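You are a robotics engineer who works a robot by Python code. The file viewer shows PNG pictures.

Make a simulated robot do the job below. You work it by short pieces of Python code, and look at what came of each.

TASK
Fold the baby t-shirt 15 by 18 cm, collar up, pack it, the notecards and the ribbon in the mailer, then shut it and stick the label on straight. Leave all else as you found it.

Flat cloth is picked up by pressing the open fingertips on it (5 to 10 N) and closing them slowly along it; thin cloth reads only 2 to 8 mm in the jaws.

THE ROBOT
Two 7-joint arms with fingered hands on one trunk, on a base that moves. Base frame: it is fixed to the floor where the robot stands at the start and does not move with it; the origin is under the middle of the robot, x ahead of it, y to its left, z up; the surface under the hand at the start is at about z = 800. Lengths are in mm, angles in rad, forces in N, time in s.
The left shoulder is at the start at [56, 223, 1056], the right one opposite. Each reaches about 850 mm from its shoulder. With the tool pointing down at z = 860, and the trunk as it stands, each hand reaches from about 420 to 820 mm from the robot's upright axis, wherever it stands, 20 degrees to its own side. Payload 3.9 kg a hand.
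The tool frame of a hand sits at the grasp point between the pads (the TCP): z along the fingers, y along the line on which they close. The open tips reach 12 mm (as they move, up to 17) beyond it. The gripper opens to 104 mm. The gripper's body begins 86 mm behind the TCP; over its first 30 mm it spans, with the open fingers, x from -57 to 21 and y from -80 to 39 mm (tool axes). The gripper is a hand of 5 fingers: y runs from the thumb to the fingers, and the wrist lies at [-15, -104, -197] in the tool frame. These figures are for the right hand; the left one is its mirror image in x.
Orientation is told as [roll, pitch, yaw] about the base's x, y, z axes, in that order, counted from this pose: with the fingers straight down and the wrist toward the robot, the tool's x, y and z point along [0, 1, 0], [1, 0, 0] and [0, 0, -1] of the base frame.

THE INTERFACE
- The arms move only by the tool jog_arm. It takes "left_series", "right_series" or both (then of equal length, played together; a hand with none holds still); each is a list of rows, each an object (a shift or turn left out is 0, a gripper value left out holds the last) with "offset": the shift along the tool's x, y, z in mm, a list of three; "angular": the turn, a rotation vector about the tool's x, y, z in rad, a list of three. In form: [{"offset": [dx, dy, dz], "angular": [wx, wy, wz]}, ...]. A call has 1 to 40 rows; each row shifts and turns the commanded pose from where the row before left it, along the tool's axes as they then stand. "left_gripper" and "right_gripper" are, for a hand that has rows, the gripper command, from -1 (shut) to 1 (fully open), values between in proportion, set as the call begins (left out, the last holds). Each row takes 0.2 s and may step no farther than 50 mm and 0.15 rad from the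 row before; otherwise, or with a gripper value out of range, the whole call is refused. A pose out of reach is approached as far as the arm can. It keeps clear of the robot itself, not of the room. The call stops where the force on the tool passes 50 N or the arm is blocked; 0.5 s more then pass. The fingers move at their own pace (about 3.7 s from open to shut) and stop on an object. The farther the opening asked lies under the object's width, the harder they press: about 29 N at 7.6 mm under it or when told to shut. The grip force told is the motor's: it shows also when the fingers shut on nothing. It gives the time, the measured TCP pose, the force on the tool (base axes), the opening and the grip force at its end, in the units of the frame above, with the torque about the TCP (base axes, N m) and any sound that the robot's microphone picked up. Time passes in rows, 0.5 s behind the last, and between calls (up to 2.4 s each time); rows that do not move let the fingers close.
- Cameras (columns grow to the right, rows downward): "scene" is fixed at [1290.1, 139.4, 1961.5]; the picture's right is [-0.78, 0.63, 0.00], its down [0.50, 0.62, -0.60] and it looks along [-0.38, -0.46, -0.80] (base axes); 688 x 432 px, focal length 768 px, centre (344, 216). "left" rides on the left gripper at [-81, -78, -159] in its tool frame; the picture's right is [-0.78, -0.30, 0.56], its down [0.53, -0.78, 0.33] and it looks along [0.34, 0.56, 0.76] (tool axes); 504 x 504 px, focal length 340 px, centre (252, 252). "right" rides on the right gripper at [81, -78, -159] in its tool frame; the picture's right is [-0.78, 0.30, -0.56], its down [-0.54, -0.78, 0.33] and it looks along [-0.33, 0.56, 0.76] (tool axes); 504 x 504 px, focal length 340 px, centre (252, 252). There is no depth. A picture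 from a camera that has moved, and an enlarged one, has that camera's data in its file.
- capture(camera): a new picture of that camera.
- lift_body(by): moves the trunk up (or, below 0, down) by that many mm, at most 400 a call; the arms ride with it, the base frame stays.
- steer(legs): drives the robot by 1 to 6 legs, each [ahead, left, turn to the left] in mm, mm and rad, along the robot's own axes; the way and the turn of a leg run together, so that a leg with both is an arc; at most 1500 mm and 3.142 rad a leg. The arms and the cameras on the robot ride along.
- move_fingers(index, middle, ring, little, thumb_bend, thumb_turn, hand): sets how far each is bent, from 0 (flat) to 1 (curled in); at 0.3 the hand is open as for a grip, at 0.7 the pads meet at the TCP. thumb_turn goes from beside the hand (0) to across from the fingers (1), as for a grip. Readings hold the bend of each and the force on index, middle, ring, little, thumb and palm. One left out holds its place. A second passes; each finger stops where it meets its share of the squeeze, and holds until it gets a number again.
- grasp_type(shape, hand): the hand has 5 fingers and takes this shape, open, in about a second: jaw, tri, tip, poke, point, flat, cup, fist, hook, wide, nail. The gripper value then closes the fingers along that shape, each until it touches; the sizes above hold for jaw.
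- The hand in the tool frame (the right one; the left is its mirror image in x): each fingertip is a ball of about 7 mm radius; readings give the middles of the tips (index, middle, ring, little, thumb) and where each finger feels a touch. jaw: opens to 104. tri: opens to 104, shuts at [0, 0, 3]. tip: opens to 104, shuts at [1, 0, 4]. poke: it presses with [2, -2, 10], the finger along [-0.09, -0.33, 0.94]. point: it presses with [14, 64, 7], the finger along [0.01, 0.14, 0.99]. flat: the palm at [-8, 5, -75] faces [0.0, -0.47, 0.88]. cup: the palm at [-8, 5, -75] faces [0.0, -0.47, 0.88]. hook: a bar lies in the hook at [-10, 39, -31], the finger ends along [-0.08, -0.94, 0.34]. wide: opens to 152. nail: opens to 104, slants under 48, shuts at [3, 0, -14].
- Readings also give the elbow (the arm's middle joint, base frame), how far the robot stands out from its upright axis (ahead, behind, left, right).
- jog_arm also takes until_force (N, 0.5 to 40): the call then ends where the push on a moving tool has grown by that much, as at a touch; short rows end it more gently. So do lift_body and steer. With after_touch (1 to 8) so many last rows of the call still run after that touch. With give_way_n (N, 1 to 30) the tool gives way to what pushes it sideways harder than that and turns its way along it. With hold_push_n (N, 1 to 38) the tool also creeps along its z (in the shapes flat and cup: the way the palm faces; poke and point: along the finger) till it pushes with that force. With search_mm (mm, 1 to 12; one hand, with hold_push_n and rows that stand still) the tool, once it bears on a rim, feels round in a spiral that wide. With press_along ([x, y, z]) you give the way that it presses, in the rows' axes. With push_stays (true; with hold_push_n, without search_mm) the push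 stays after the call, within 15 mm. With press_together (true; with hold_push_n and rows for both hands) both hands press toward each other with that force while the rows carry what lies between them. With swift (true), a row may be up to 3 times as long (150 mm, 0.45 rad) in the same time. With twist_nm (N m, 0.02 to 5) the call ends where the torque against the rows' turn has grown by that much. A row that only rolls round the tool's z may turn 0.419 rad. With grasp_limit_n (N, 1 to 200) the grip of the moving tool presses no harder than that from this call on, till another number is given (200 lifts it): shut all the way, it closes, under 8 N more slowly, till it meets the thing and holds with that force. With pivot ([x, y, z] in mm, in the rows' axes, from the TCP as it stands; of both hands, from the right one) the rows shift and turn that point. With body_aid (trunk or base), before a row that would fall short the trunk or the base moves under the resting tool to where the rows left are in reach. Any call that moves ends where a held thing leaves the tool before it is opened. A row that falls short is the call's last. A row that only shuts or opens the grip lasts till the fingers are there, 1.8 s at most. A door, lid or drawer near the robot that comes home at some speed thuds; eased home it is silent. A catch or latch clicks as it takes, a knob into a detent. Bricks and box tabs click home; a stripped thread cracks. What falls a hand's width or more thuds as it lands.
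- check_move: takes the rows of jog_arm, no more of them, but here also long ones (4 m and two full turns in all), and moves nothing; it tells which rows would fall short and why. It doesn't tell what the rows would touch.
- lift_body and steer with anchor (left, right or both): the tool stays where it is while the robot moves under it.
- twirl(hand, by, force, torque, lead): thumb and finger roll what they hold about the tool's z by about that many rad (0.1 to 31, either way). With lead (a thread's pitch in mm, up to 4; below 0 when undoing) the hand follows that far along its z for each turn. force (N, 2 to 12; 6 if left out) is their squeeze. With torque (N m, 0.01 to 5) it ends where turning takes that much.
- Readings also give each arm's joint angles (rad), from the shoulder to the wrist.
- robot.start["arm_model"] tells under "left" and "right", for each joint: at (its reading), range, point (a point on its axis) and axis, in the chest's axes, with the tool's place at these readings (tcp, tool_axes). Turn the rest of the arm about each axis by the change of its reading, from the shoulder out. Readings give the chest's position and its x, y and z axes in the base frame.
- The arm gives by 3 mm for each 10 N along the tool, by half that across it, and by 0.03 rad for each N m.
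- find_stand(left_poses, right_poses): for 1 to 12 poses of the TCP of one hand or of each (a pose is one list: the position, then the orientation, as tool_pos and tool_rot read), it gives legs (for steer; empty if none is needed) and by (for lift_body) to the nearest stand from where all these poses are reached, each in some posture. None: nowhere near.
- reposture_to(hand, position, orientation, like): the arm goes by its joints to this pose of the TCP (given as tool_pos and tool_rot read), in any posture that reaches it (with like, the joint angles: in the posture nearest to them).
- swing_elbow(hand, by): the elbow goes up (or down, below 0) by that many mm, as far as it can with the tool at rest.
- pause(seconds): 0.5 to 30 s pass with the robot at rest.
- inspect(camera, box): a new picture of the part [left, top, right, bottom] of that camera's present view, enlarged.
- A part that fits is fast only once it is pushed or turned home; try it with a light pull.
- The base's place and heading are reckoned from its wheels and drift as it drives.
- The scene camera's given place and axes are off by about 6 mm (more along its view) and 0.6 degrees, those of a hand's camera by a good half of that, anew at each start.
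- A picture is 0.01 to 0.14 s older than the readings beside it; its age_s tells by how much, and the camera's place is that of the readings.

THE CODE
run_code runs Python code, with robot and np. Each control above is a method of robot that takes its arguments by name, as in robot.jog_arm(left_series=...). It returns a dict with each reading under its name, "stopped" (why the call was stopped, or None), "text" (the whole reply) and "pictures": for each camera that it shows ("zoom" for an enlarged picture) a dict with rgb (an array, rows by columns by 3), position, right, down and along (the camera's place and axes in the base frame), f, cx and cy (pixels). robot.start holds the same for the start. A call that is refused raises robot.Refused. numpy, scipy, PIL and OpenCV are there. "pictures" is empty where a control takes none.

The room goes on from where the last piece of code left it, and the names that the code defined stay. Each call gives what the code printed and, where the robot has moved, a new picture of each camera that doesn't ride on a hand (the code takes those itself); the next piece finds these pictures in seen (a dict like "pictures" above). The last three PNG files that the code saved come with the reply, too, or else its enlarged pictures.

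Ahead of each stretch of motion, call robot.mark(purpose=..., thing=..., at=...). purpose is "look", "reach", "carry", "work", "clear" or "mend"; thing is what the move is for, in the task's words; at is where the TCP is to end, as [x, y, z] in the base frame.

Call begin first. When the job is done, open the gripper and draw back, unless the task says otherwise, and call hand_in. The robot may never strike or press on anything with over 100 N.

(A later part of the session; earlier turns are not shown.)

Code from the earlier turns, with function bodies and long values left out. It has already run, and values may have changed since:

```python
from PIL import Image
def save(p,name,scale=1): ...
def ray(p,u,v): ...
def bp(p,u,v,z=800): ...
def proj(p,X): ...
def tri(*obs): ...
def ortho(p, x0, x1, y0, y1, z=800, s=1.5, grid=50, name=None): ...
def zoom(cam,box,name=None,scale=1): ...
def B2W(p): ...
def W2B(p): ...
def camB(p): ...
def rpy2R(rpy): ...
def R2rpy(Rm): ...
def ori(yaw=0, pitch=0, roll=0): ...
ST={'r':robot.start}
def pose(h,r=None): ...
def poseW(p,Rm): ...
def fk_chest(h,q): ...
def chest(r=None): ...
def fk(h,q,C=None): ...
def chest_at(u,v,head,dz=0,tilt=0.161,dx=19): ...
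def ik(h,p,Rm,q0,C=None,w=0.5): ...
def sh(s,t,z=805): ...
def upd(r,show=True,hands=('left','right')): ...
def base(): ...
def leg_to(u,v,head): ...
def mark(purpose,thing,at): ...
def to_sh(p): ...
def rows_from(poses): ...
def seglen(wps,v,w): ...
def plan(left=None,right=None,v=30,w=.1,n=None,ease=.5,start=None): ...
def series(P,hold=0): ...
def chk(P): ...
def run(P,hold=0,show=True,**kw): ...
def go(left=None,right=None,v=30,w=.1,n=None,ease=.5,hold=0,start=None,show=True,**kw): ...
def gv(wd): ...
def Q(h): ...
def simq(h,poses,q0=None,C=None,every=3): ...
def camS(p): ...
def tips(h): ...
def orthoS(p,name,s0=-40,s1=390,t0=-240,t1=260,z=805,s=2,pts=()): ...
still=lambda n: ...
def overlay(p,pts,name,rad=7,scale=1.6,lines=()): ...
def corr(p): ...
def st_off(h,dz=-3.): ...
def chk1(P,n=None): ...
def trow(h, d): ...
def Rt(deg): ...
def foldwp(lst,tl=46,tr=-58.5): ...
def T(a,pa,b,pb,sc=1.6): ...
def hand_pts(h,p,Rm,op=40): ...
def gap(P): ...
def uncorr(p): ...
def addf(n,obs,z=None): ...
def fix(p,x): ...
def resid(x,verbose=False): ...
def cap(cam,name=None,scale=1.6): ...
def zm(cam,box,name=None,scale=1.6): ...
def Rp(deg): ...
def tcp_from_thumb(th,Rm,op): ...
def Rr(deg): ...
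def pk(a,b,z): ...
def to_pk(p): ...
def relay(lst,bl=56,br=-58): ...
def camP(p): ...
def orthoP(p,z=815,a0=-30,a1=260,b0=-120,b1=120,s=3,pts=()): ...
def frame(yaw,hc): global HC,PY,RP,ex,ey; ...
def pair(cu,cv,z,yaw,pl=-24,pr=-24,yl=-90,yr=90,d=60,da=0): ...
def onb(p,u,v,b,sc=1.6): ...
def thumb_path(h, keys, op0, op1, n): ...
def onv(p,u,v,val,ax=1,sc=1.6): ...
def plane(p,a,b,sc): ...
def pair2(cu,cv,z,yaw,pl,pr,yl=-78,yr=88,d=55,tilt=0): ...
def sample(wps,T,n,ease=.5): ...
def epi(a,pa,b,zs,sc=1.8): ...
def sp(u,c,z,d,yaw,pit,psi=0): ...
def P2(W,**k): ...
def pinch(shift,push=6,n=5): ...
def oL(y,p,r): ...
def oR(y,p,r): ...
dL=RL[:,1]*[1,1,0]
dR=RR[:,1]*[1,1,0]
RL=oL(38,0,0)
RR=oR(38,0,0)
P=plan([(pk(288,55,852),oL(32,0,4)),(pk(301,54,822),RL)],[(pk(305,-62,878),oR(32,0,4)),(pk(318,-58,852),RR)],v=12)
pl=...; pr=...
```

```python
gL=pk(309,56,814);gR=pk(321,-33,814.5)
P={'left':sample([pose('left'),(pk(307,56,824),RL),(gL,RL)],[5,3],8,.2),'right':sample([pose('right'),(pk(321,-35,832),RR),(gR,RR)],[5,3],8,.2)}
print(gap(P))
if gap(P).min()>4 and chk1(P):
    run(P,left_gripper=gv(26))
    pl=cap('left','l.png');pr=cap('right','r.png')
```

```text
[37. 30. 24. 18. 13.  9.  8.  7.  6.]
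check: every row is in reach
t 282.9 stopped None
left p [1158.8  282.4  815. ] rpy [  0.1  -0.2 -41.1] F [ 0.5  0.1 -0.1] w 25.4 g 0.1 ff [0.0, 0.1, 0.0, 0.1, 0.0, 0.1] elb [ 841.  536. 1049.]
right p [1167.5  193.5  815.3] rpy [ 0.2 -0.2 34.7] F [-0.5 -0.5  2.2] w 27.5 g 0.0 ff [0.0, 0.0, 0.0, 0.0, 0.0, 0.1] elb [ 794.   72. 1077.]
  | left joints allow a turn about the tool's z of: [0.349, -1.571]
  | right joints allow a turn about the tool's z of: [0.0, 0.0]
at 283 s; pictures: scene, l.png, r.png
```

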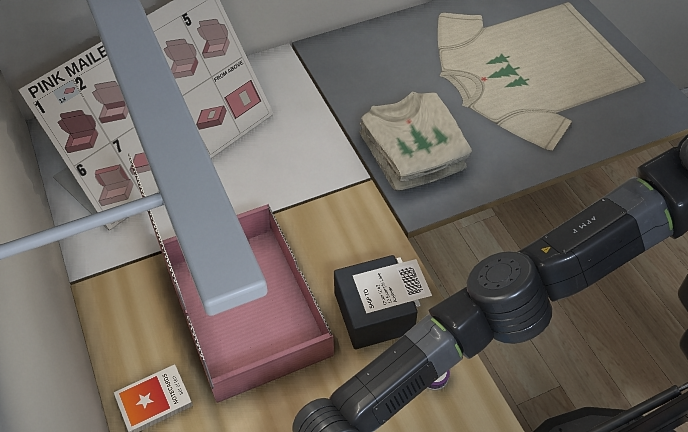

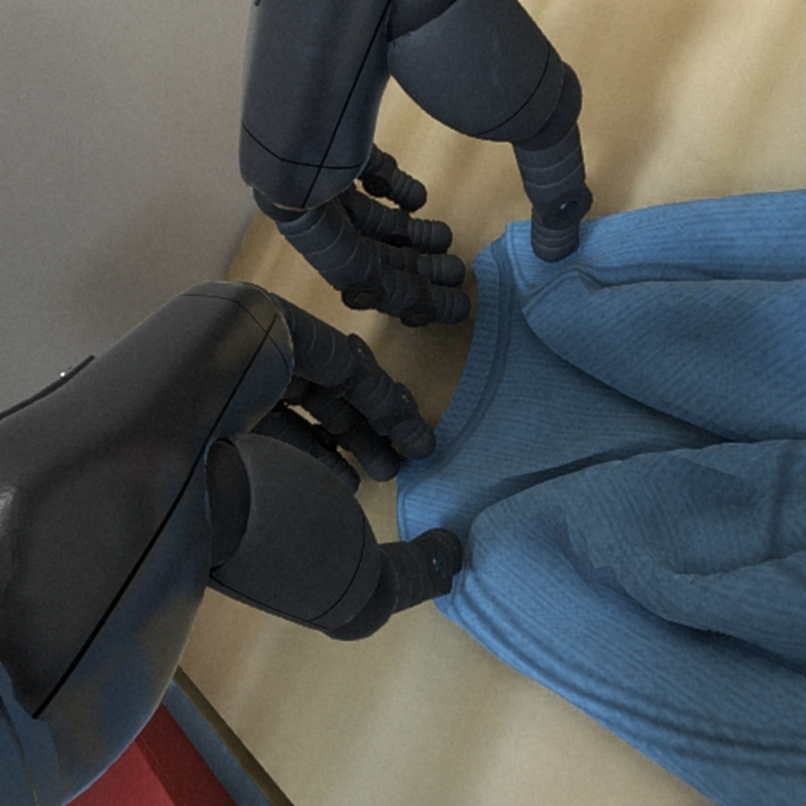

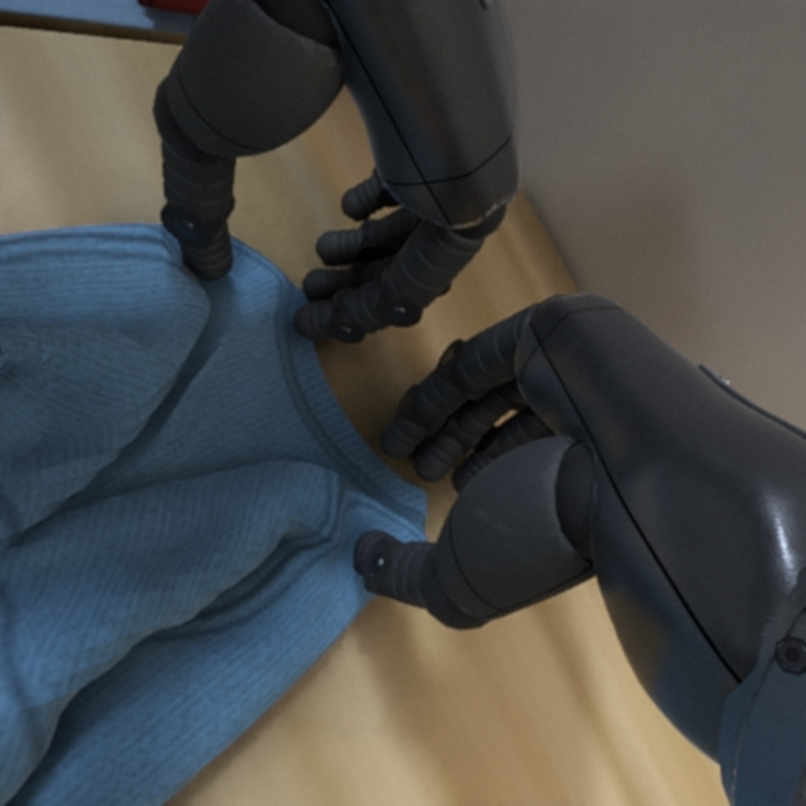

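```python
dL=RL[:,1]*[1,1,0];dR=RR[:,1]*[1,1,0]
p0=pose('left')[0]
P={'left':sample([pose('left'),(p0+[0,0,14],RL),(p0-dL*5+[0,0,14],RL),(p0-dL*5+[0,0,-1],RL)],[2,2,3],7,0)}
run(P,left_gripper=gv(36),show=False)
mark('work','baby t-shirt',pk(21,57,830))
pinch({'left':-dL*12,'right':-dR*10},push=6,n=6)
print(to_pk(pose('left')[0]),to_pk(pose('right')[0]),ST['r']['left_fingertips'],ST['r']['right_fingertips'])
go([(pk(291,58,840),RL),(pk(275,54,866),oL(38,-2,0))],[(pk(308,-43,842),RR),(pk(288,-48,872),oR(38,-2,0))],v=12,start={h:st_off(h,-2) for h in('left','right')})
pl=cap('left','l.png');pr=cap('right','r.png')
```

```text
t 285.8 stopped None
left p [1155.5  285.2  813.4] rpy [ -0.2   0.1 -41.1] F [0.3 0.5 6.3] w 34.6 g 0.1 ff [0.0, 0.1, 0.0, 0.0, 0.0, 0.0] elb [ 839.  539. 1047.]
right p [1166.2  193.4  814.7] rpy [ 0.1 -0.1 34.8] F [ 1.  -0.6  5.1] w 27.8 g 0.1 ff [0.0, 0.0, 0.1, 0.0, 0.0, 0.1] elb [ 794.   72. 1076.]
  | left joints allow a turn about the tool's z of: [0.524, -1.571]
  | right joints allow a turn about the tool's z of: [0.0, 0.0]
t 288.2 stopped None
left p [1145.8  291.7  813.7] rpy [ -0.4  -0.2 -41.2] F [ 0.4 -1.8  5.4] w 0.0 g 28.6 ff [0.0, 0.0, 0.0, 0.1, 0.0, 0.0] elb [ 836.  554. 1044.]
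right p [1157.7  188.9  814.5] rpy [ 0.2 -0.2 34.8] F [-0.7  1.2  5.4] w 0.0 g 28.8 ff [0.1, 0.0, 0.0, 0.0, 0.0, 0.0] elb [ 790.   37. 1062.]
  | left joints allow a turn about the tool's z of: [0.524, -1.571]
  | right joints allow a turn about the tool's z of: [1.222, 0.0]
[295.53  64.37 813.7 ] [312.91 -37.69 814.5 ] [[-6.9, 3.8, 5.1], [10.2, 5.2, 5.4], [27.4, 0.0, -0.1], [42.3, 1.1, -12.0], [1.0, -7.9, 2.7]] [[6.1, 2.0, 3.8], [-12.2, 0.5, 4.0], [-28.2, -1.6, 0.8], [-41.7, 2.4, -12.1], [-0.3, -8.8, 3.7]]
t 290.3 stopped None
left p [1124.8  284.1  864. ] rpy [  0.1  -1.6 -41. ] F [ 0.7 -0.3 -0.5] w 0.0 g 29.5 ff [0.0, 0.0, 0.0, 0.1, 0.0, 0.0] elb [ 835.  582. 1058.]
right p [1131.5  178.8  871.1] rpy [ 0.  -1.6 34.8] F [-0.2 -0.3 -0.4] w 0.0 g 29.3 ff [0.0, 0.1, 0.0, 0.1, 0.0, 0.1] elb [ 778.  -38. 1067.]
  | left joints allow a turn about the tool's z of: [0.873, -1.92]
  | right joints allow a turn about the tool's z of: [1.745, -0.524]
at 291 s; pictures: scene, l.png, r.png
```

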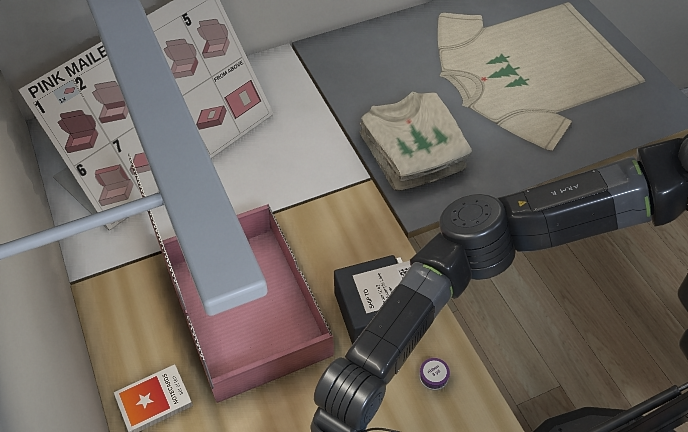

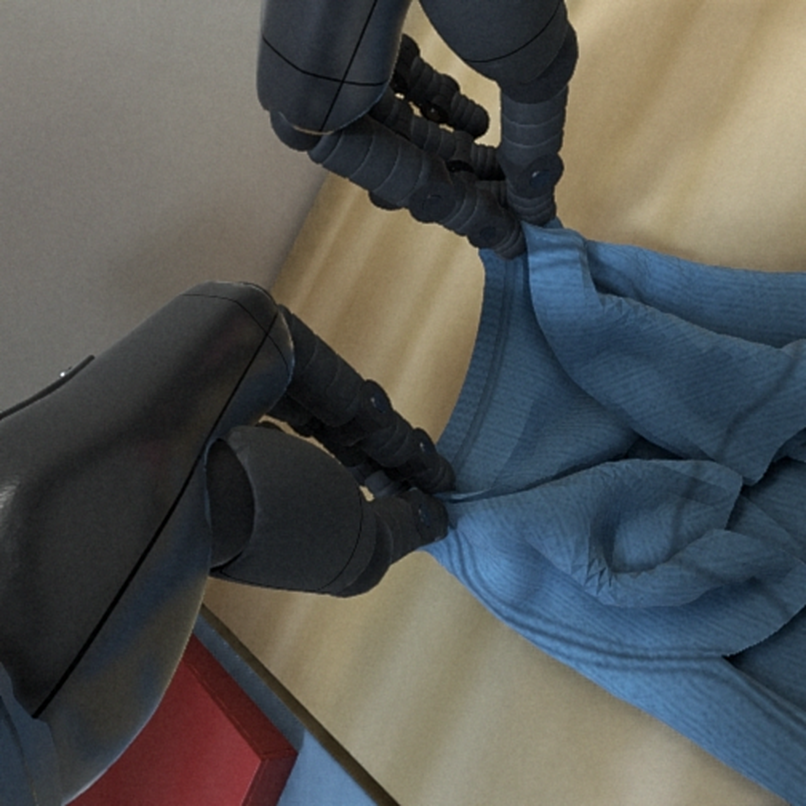

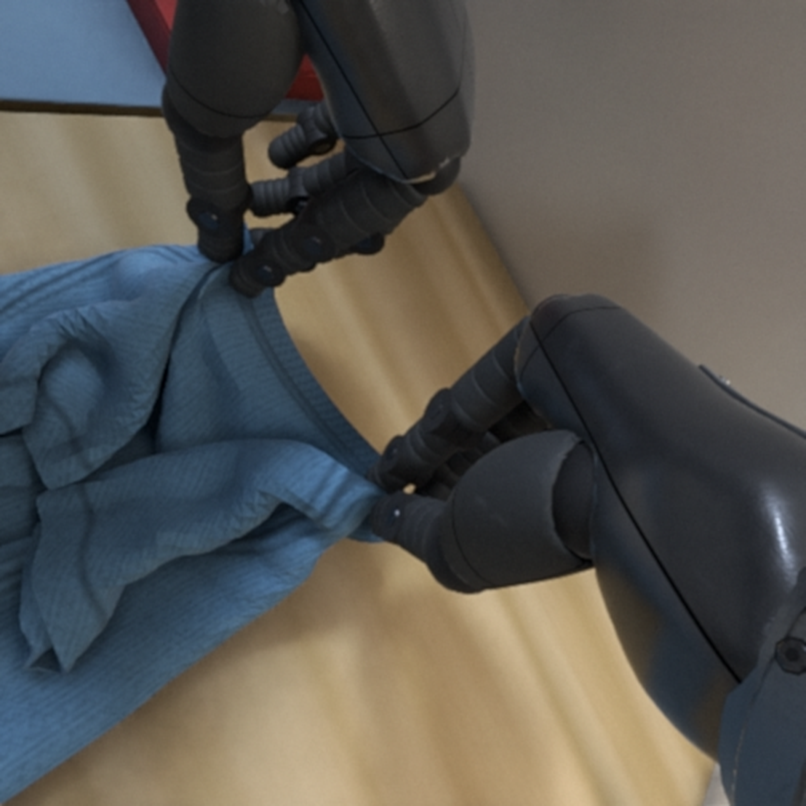

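```python
def fp(a,z,c,pit,yaw=38,bc=2,d=51):
    return (pk(a-8.5*c,bc+d,z),oL(yaw,pit,0)),(pk(a+8.5*c,bc-d,z),oR(yaw,pit,0))
W=[fp(240,905,.6,-5),fp(160,932,0,-10),fp(78,908,-.55,-15),fp(34,866,-.9,-19),fp(20,836,-1,-22)]
P=P2(W,v=18,w=.08,ease=.35)
print(len(P['left']),gap(P)); simq('left',P['left'],every=30)
if chk1(P):
    run(P)
    pl=cap('left','l.png');pr=cap('right','r.png')
    Image.fromarray(np.hstack([orthoP(pl,812,-60,220,-110,110,3,tips('left')),orthoP(pr,812,-60,220,-110,110,3,tips('right'))])).save('a.png')
```

```text
20 [23. 23. 23. 23. 23. 23. 24. 25. 27. 28. 29. 31. 32. 34. 35. 37. 39. 40. 42. 43.]
left 0 [1125.  284.  864.] [ 1.25  0.43 -1.25  1.21  1.09 -0.93  0.17] 0.0 0.0 elb [ 838.  582. 1057.] wr [1051.  367. 1058.]
left 19 [879. 295. 836.] [ 0.67  0.86 -1.25  2.29  0.04 -0.9   0.99] 0.0 0.0 elb [704. 716. 978.] wr [760. 418. 980.]
check: every row is in reach
t 295.8 stopped None
left p [878.5 294.7 835.9] rpy [ -0.3 -21.9 -41. ] F [ 0.3 -0.1  0.7] w 0.0 g 29.3 ff [0.0, 0.0, 0.0, 0.1, 0.0, 0.1] elb [702. 716. 983.]
right p [857.3 193.6 834. ] rpy [ -0.1 -22.1  35. ] F [-0.8  0.4 -0.8] w 0.0 g 29.0 ff [0.0, 0.0, 0.1, 0.0, 0.1, 0.0] elb [ 592. -189.  977.]
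  | left joints allow a turn about the tool's z of: [1.047, -1.745]
  | right joints allow a turn about the tool's z of: [1.745, -1.047]
at 296 s; pictures: scene, l.png, r.png, a.png
```

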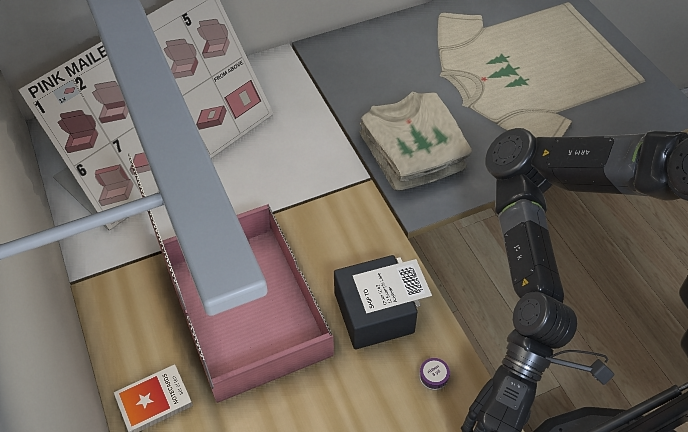

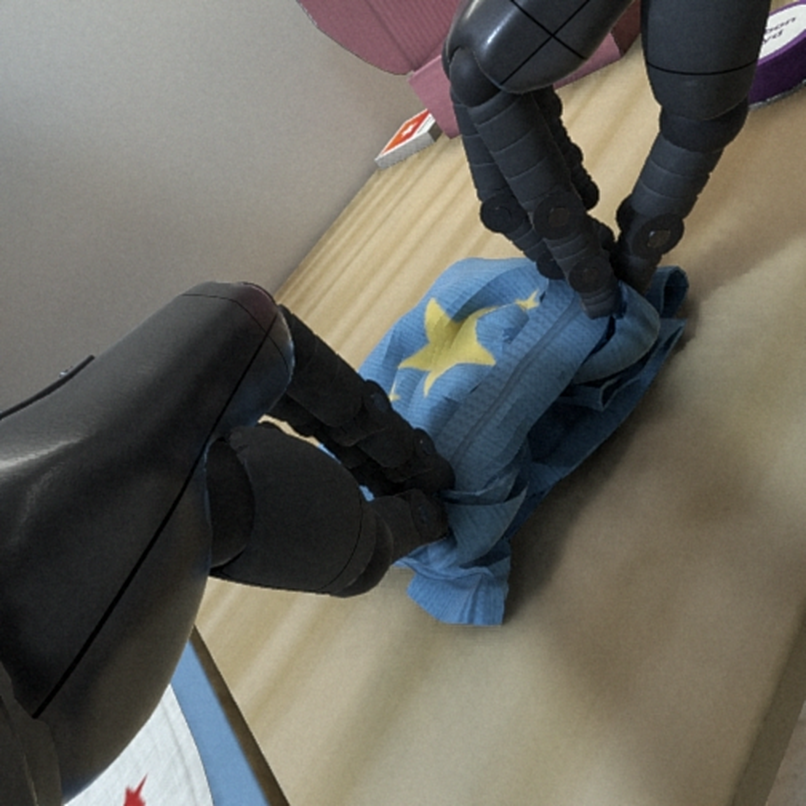

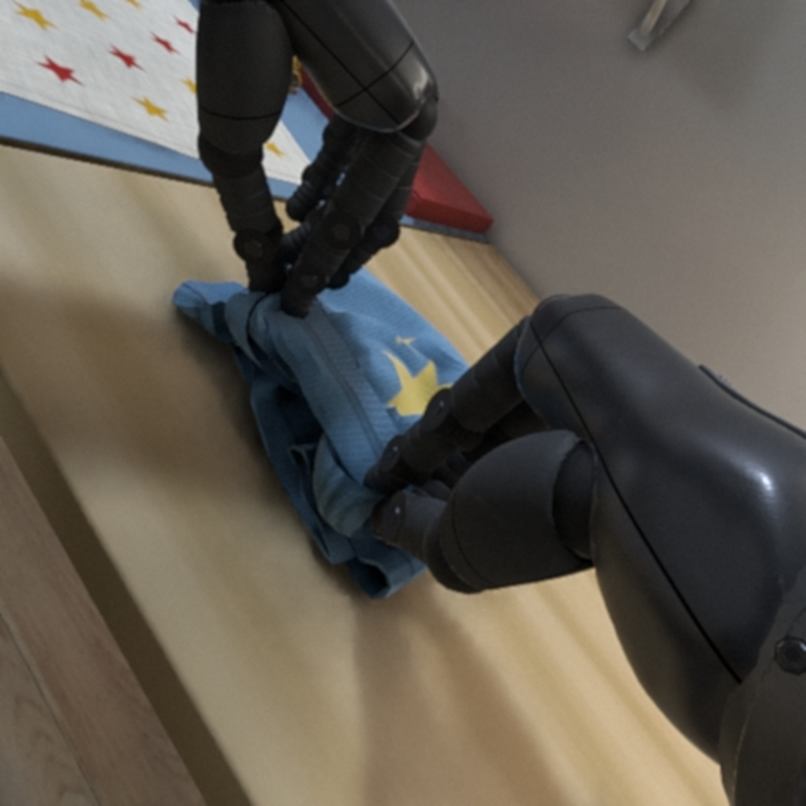

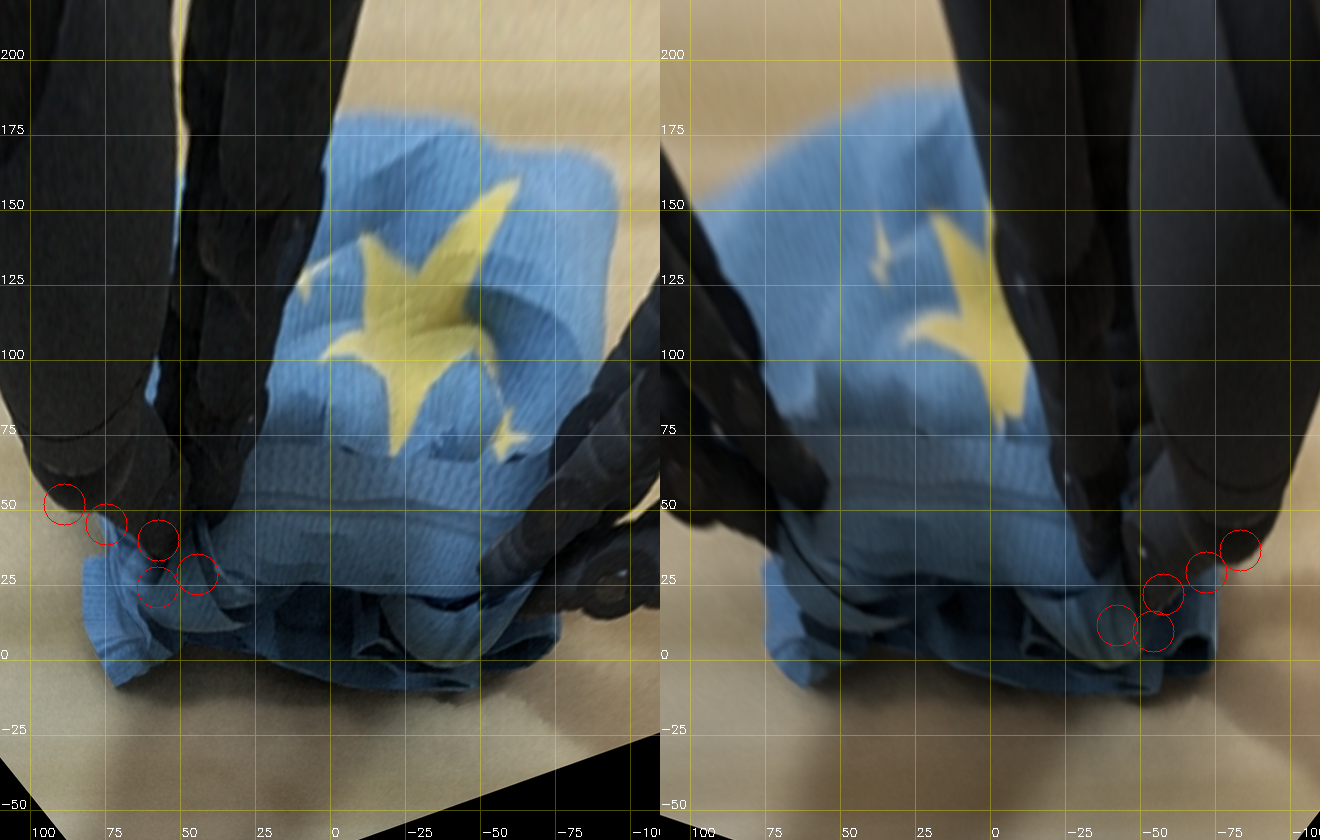

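```python
W=[fp(6,837,-1,-24,d=55),fp(-14,846,-1,-24,d=57),fp(-30,868,-1,-20,d=62)]
P={h:sample([pose(h)]+[w[i] for w in W],[4,3,3],10,.1) for i,h in enumerate(('left','right'))}
print(gap(P)); simq('left',P['left'],every=30)
if chk1(P):
    mark('clear','baby t-shirt',W[-1][0][0])
    run(P,left_gripper=gv(24),right_gripper=gv(24))
    pl=cap('left','l.png');pr=cap('right','r.png')
    Image.fromarray(np.hstack([orthoP(pl,818,-60,220,-110,110,3),orthoP(pr,818,-60,220,-110,110,3)])).save('a.png')
```

```text
[43. 46. 49. 51. 53. 55. 56. 57. 58. 60. 62.]
left 0 [879. 295. 836.] [ 0.68  0.86 -1.26  2.27  0.05 -0.89  1.  ] 0.0 0.0 elb [703. 716. 981.] wr [760. 418. 980.]
left 10 [829. 309. 868.] [ 0.67  0.91 -1.26  2.48  0.07 -1.06  1.  ] 0.5 0.001 elb [695. 730. 990.] wr [ 715.  429. 1017.]
check: every row is in reach
t 298.4 stopped None
left p [829.  308.4 867.5] rpy [  0.4 -20.1 -41.1] F [ 0.5 -0.3 -0.5] w 23.2 g 0.0 ff [0.1, 0.0, 0.1, 0.0, 0.0, 0.0] elb [694. 729. 991.]
right p [805.4 185.3 868.1] rpy [ -0.1 -20.   34.9] F [-0.5  0.8 -1.2] w 26.2 g 0.2 ff [0.1, 0.0, 0.1, 0.1, 0.0, 0.0] elb [ 577. -206.  992.]
  | left joints allow a turn about the tool's z of: [5.236, -1.571]
  | right joints allow a turn about the tool's z of: [1.571, -5.236]
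at 298 s; pictures: scene, l.png, r.png, a.png
```

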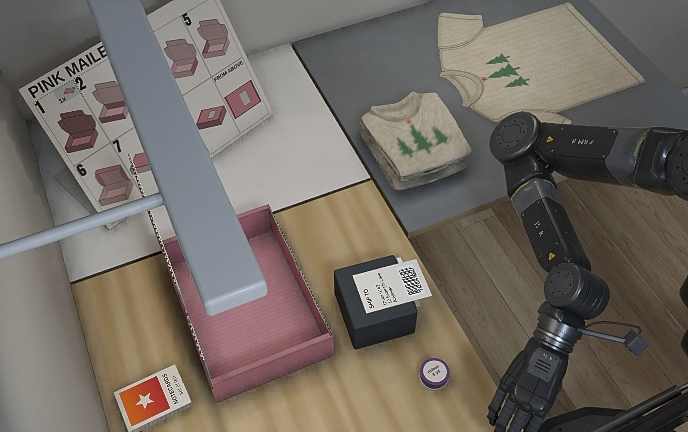

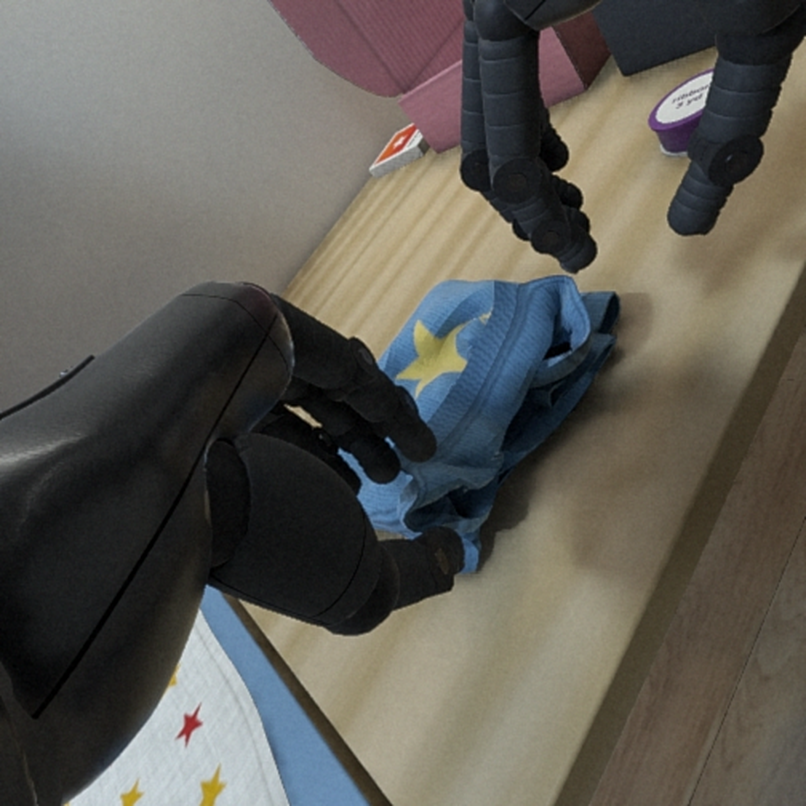

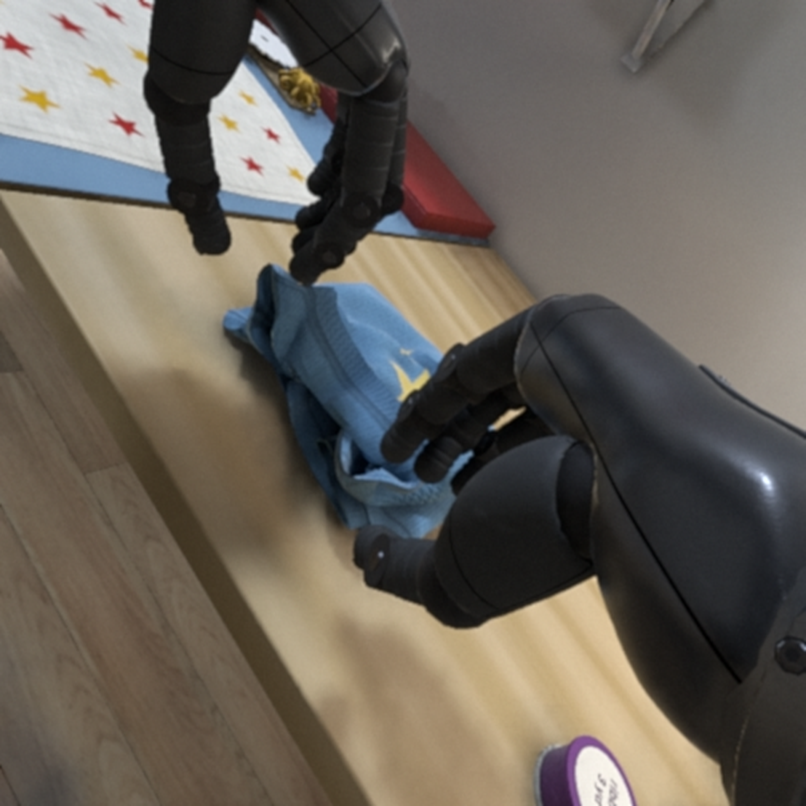

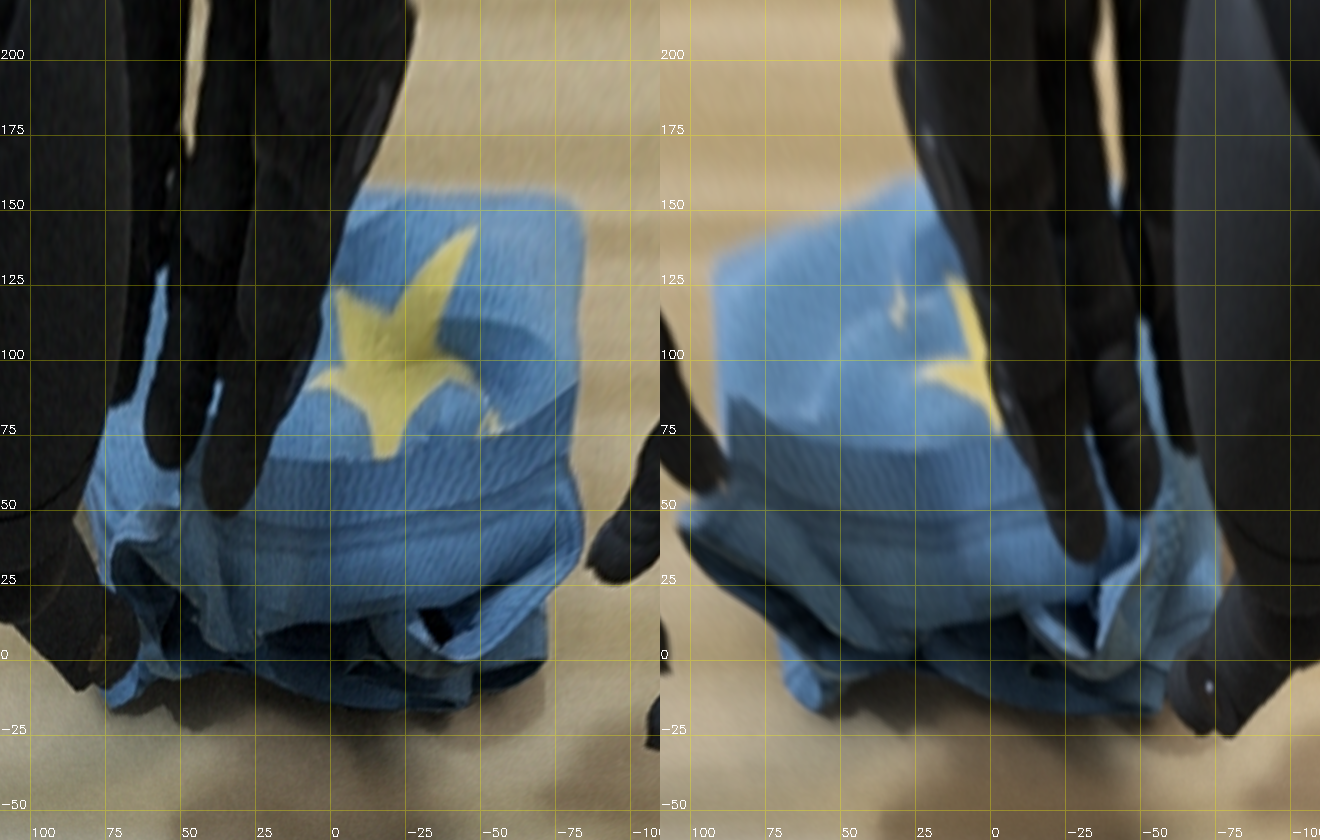

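```python
zl=zm('left',[210,160,400,350],'l.png',1.8)
zr=zm('right',[125,155,315,345],'r.png',1.8)
```

```text
at 298 s; pictures: l.png, r.png
```

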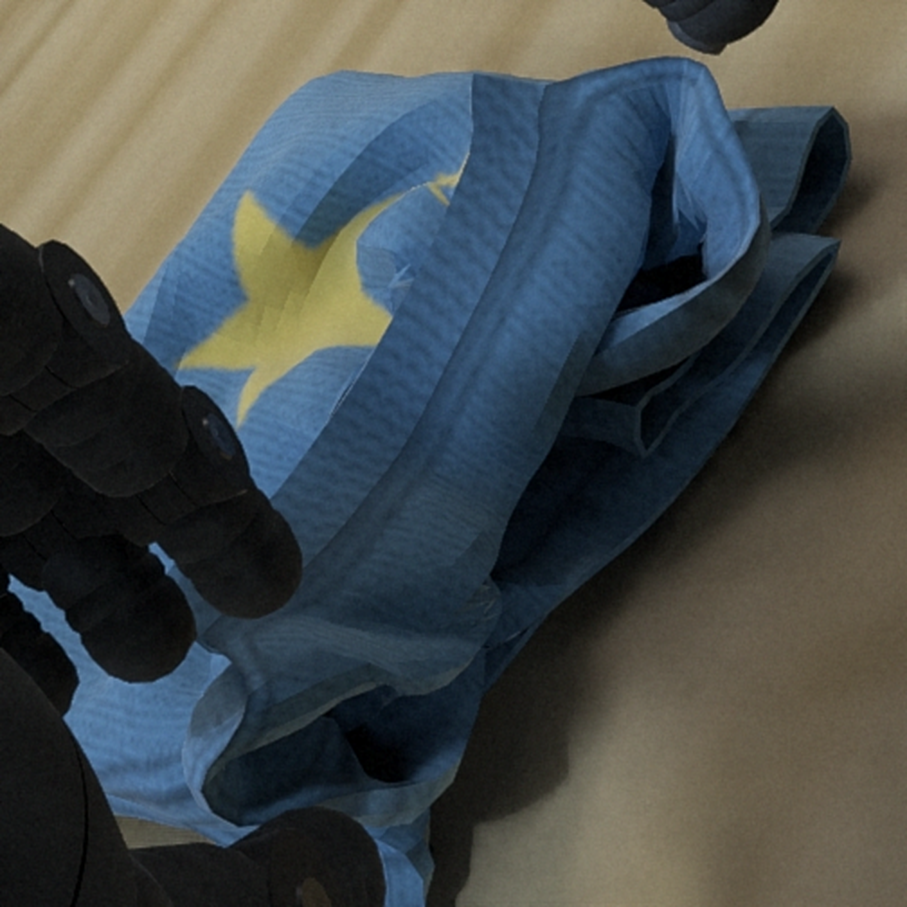

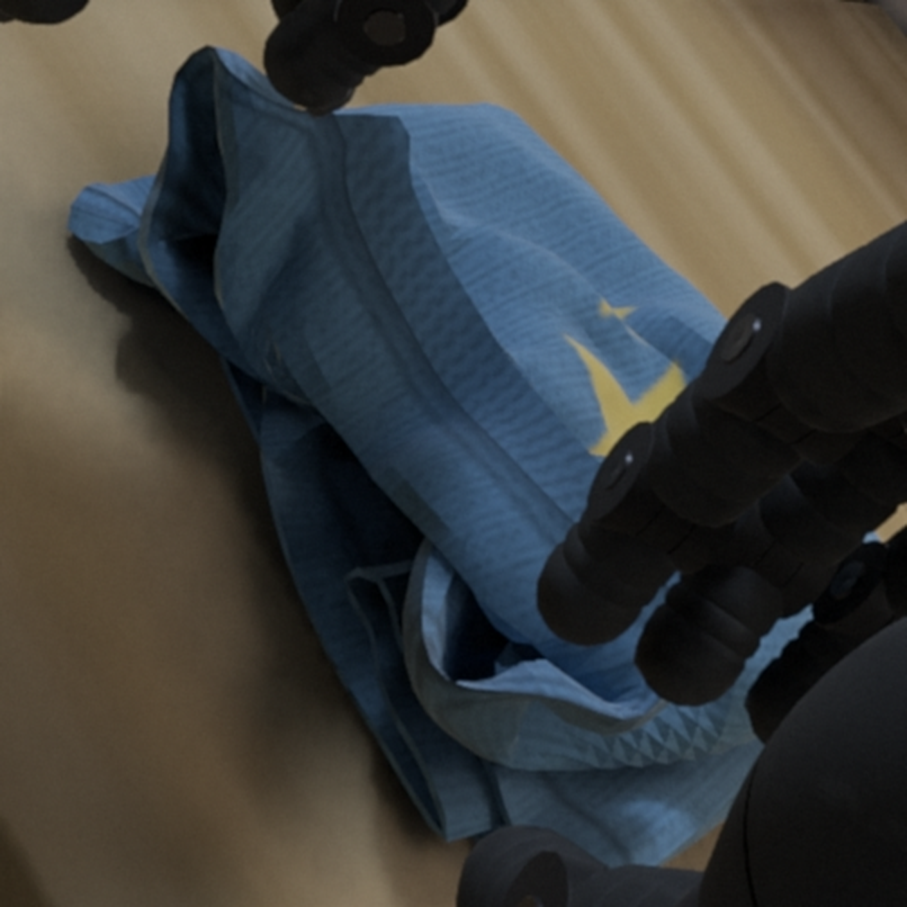

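```python
def curve3(a,ca,b,cb,sc=1.8):
    # intersect rays of points ca (in a) with polyline cb (in b)
    cb=np.array(cb,float); cb=np.vstack([np.linspace(cb[i],cb[i+1],30) for i in range(len(cb)-1)])
    out=[]
    for q in ca:
        rs=[tri((a,q[0]/sc,q[1]/sc),(b,x/sc,y/sc)) for x,y in cb]
        i=int(np.argmin([r[1][0] for r in rs])); out.append((to_pk(rs[i][0]).round(0),round(rs[i][1][0],1)))
    return out
print('edge',curve3(zr,[(402,118),(415,190),(470,295),(530,385),(595,455)],zl,[(470,72),(470,160),(430,250),(370,365),(275,500),(200,600)]))
print('seam',curve3(zr,[(330,120),(360,250),(440,380),(560,520)],zl,[(545,85),(535,180),(490,280),(420,420),(310,570),(200,640)]))
print('star tip',to_pk(T(zl,(178,368),zr,(565,335),1.8)[0]))
print('L peak',T(zl,(187,745),zr,(210,47),1.8)[1],to_pk(T(zl,(187,745),zr,(210,47),1.8)[0]))
print('hem R',to_pk(T(zl,(838,243),zr,(445,840),1.8)[0]),T(zl,(838,243),zr,(445,840),1.8)[1])
print('flap corner',to_pk(T(zl,(642,455),zr,(348,577),1.8)[0]))
print('sleeve peak',to_pk(T(zl,(757,200),zr,(545,660),1.8)[0]),T(zl,(757,200),zr,(545,660),1.8)[1])
print('ridge',curve3(zr,[(300,385),(380,480),(430,540)],zl,[(640,270),(570,400),(510,510),(490,590)]))
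```

```text
edge [(array([-38.,  13., 895.]), np.float64(0.0)), (array([-13.,  19., 875.]), np.float64(0.0)), (array([ 19.,  16., 851.]), np.float64(0.0)), (array([ 27.,   0., 846.]), np.float64(0.0)), (array([ 24., -17., 851.]), np.float64(0.0))]
seam [(array([-44.,  17., 890.]), np.float64(0.0)), (array([ 20.,  36., 839.]), np.float64(0.5)), (array([ 53.,  23., 813.]), np.float64(0.0)), (array([ 25., -21., 838.]), np.float64(0.0))]
star tip [ 63.51  14.1  844.05]
L peak [np.float64(2.4493346002938154), np.float64(2.449334600293821)] [ -0.33  69.26 852.75]
hem R [ -4.46 -54.98 805.51] [np.float64(0.2231081446861132), np.float64(0.22310814468615314)]
flap corner [  4.53  -9.19 809.03]
sleeve peak [ -8.2  -42.3  837.27] [np.float64(5.7288007967339025), np.float64(5.728800796733758)]
ridge [(array([  3.,  20., 824.]), np.float64(0.0)), (array([  9.,   0., 823.]), np.float64(0.0)), (array([  5., -14., 828.]), np.float64(0.0))]
at 298 s; pictures: none, as the robot has not moved
```

```python
def tipw(a,b,z,pit,op=60,yaw=30,bc=2):
    RL_,RR_=oL(yaw,pit,0),oR(yaw,pit,0)
    return (pk(a,bc+b,z)-RL_@[11,op/2+7,4],RL_),(pk(a,bc-b,z)-RR_@[-11,op/2+7,4],RR_)
W=[tipw(30,48,885,-6),tipw(74,46,868,4),tipw(76,46,838,5)]
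P=P2(W,v=15,w=.08)
print(gap(P))
W2=[tipw(48,46,838,5),tipw(20,46,848,4),tipw(-5,46,849,3),tipw(-30,46,838,2),tipw(-52,47,832,2),tipw(-62,52,860,0)]
Pb=plan([w[0] for w in W2],[w[1] for w in W2],v=10,start={'left':W[-1][0],'right':W[-1][1]},ease=.2)
print(gap(Pb)); simq('left',P['left']+Pb['left'],every=4)
if chk1(P) and gap(P).min()>5:
    mark('mend','baby t-shirt',W[-1][0][0])
    run(P,left_gripper=gv(60),right_gripper=gv(60))
    pl=cap('left','l.png');pr=cap('right','r.png')
```

```text
[ 62.  58.  52.  43.  18.   6.  -6. -13. -14. -15.]
[-15. -15. -15. -15. -14. -13. -12. -11. -10.  -9.  -8.  -7.  -6.  -5.  -3.   1.   6.  12.]
left 0 [829. 308. 867.] [ 0.67  0.91 -1.26  2.48  0.06 -1.07  1.  ] 0.5 0.001 elb [695. 729. 990.] wr [ 713.  428. 1017.]
left 4 [844. 303. 885.] [ 0.9   0.72 -1.22  2.42  0.46 -1.47  1.03] 0.0 0.0 elb [758. 676. 998.] wr [ 749.  382. 1071.]
left 8 [889. 298. 857.] [ 0.98  0.64 -1.2   2.14  0.68 -1.43  0.88] 0.0 0.0 elb [ 778.  653. 1004.] wr [ 823.  359. 1062.]
left 12 [872. 299. 845.] [ 0.94  0.65 -1.23  2.18  0.63 -1.44  0.91] 0.0 0.0 elb [772. 655. 997.] wr [ 808.  359. 1051.]
left 16 [836. 301. 854.] [ 0.91  0.66 -1.24  2.31  0.58 -1.52  0.99] 0.0 0.0 elb [766. 658. 992.] wr [ 768.  363. 1059.]
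left 20 [795. 303. 850.] [ 0.85  0.66 -1.3   2.44  0.45 -1.58  1.08] 0.0 0.0 elb [754. 660. 979.] wr [ 723.  368. 1052.]
left 24 [759. 307. 838.] [ 0.83  0.65 -1.42  2.48  0.35 -1.61  1.16] 6.2 0.019 elb [751. 657. 971.] wr [ 692.  367. 1037.]
left 27 [751. 312. 864.] [ 1.11  0.62 -1.58  2.48  0.53 -1.6   1.33] 22.4 0.083 elb [ 798.  642. 1027.] wr [ 700.  357. 1060.]
check: every row is in reach
at 298 s; pictures: scene
```

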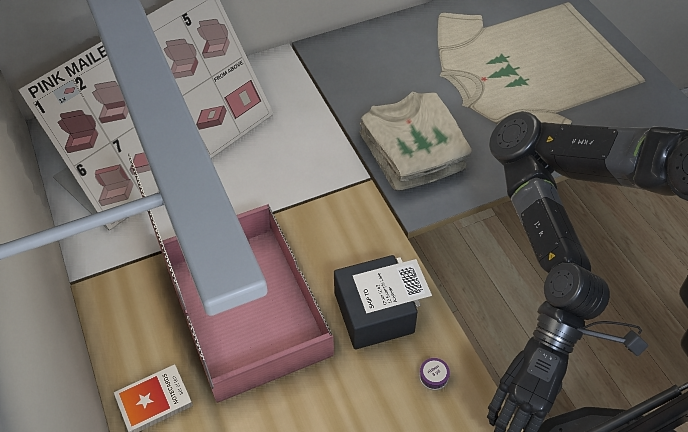

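```python
mark('mend','baby t-shirt',pk(48,64,845))
upd(robot.steer(legs=[leg_to(305,255,-3)],anchor='both'))
print(base())
W=[tipw(30,52,885,-8,yaw=40),tipw(74,48,868,0,yaw=42),tipw(76,48,838,3,yaw=42)]
P=P2(W,v=15,w=.08)
print(gap(P))
if chk1(P) and gap(P).min()>5:
    run(P,left_gripper=gv(60),right_gripper=gv(60))
    pl=cap('left','l.png');pr=cap('right','r.png')
```

```text
t 302.6 stopped None
left p [829.1 306.1 867.2] rpy [  0.4 -20.2 -41.4] F [ 0.  -0.1 -0.1] w 23.2 g 0.0 ff [0.0, 0.0, 0.1, 0.0, 0.1, 0.0] elb [ 555.  685. 1036.]
right p [805.6 183.8 867.4] rpy [  0.1 -20.1  34.8] F [-0.9  0.3 -0.7] w 26.2 g 0.0 ff [0.0, 0.1, 0.1, 0.0, 0.0, 0.1] elb [ 519. -181. 1007.]
(np.float64(307.04792533432715), np.float64(250.6842267632438), np.float64(-3.151267873219527))
[62. 61. 61. 57. 51. 44. 40. 38. 37.]
check: every row is in reach
t 305.4 stopped None
left p [891.2 307.  844.8] rpy [ -0.1   2.8 -45.3] F [ 0.5 -0.2 -0.5] w 59.5 g 0.0 ff [0.0, 0.0, 0.0, 0.1, 0.1, 0.1] elb [ 628.  606. 1079.]
right p [884.8 179.3 844.8] rpy [ 0.2  2.7 38.9] F [-0.3 -0.5  0. ] w 59.0 g 0.0 ff [0.0, 0.0, 0.1, 0.0, 0.0, 0.0] elb [ 600. -102. 1056.]
  | left joints allow a turn about the tool's z of: [1.047, -2.443]
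  | right joints allow a turn about the tool's z of: [2.094, -1.047]
at 305 s; pictures: scene, l.png, r.png
```

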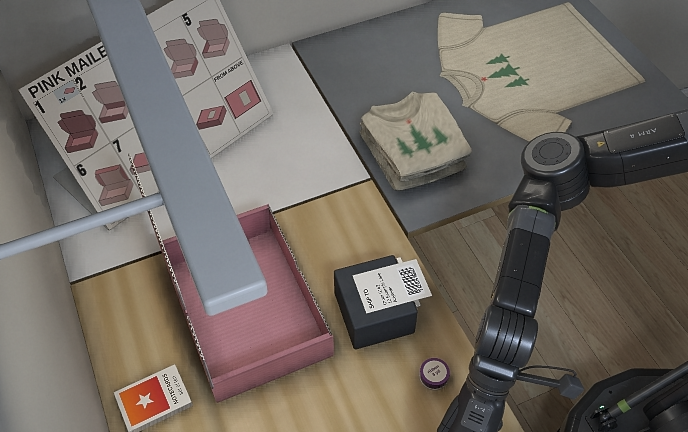

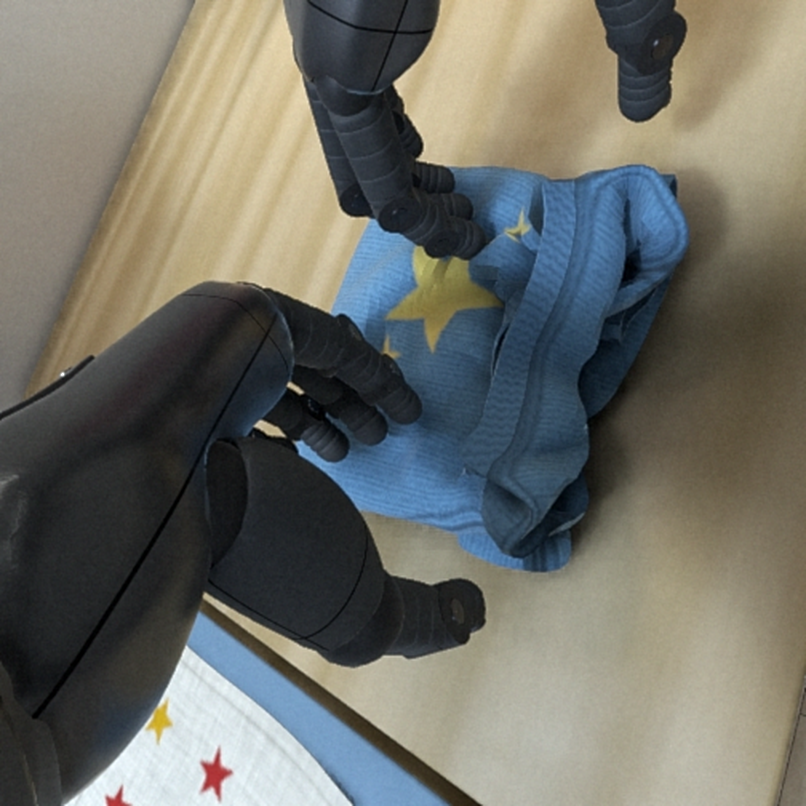

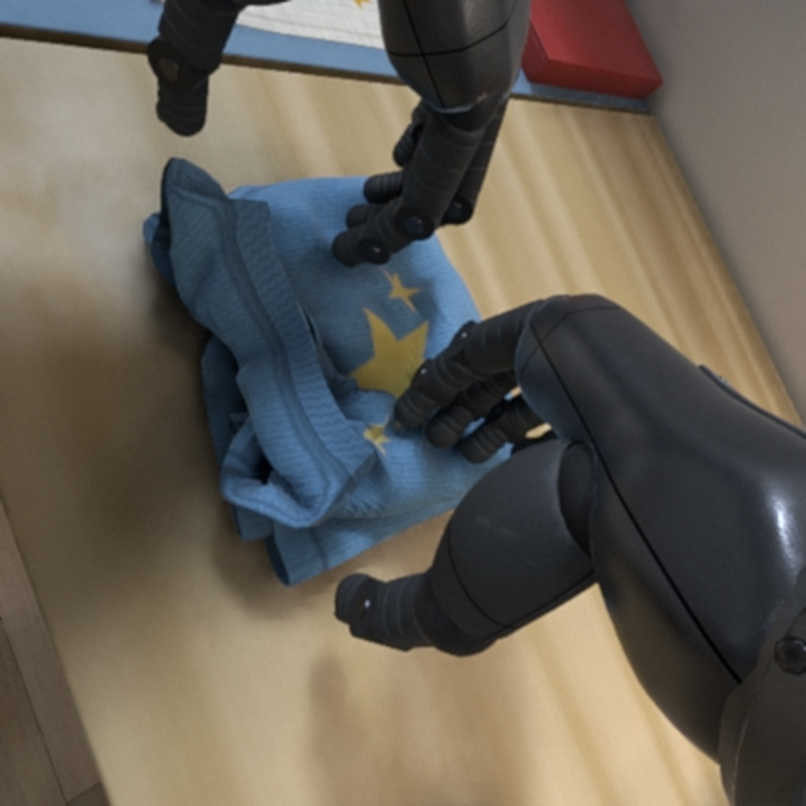

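```python
for n,a,b in[('R tip',(543,180),(378,450)),('L tip',(462,458),(270,204)),('star s',(508,233),(365,436)),('star tip',(433,352),(365,309)),('star tip2',(387,318),(428,320)),('hemR',(677,176),(287,586))]:
    X,r_=T(pl,a,pr,b);print(n,to_pk(X).round(0),np.round(r_,1))
print(np.array([to_pk(t) for t in tips('left')]).round(0));print(np.array([to_pk(t) for t in tips('right')]).round(0))
```

```text
R tip [ 29. -45. 860.] [0.1 0.1]
L tip [ 26.  49. 853.] [0.9 0.9]
star s [ 45. -38. 838.] [3.8 3.8]
star tip [ 64.  12. 835.] [0.2 0.2]
star tip2 [ 93.   3. 836.] [0.2 0.2]
hemR [  3. -78. 814.] [0.6 0.6]
[[ 63.  38. 839.]
 [ 75.  49. 839.]
 [ 86.  61. 843.]
 [ 98.  71. 855.]
 [ 12.  91. 843.]]
[[ 65. -33. 839.]
 [ 76. -46. 840.]
 [ 88. -58. 841.]
 [ 99. -66. 855.]
 [ 13. -87. 844.]]
at 305 s; pictures: none, as the robot has not moved
```

```python
W2=[tipw(a,b,z,p,yaw=42) for a,b,z,p in[(48,48,846,3),(22,48,852,3),(-3,48,851,2),(-26,48,839,1),(-48,49,830,0),(-66,54,845,-4)]]
P=P2(W2,v=11,ease=.2)
if chk1(P):
    mark('mend','baby t-shirt',W2[-1][0][0])
    run(P)
    pl=cap('left','l.png');pr=cap('right','r.png')
    Image.fromarray(np.hstack([orthoP(pl,822,-80,200,-110,110,3),orthoP(pr,822,-80,200,-110,110,3)])).save('a.png')
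```

```text
check: every row is in reach
t 308.8 stopped None
left p [750.2 321.2 846.1] rpy [  0.3  -3.8 -45. ] F [ 0.6  0.1 -0.5] w 59.5 g 0.1 ff [0.0, 0.1, 0.0, 0.1, 0.1, 0.1] elb [ 563.  693. 1065.]
right p [742.1 180.2 846.5] rpy [-0.3 -3.5 38.7] F [-0.   0.1 -0.5] w 59.0 g 0.0 ff [0.1, 0.1, 0.0, 0.1, 0.1, 0.0] elb [ 537. -181. 1036.]
  | left joints allow a turn about the tool's z of: [3.491, -2.269]
  | right joints allow a turn about the tool's z of: [2.269, -3.491]
at 309 s; pictures: scene, l.png, r.png, a.png
```

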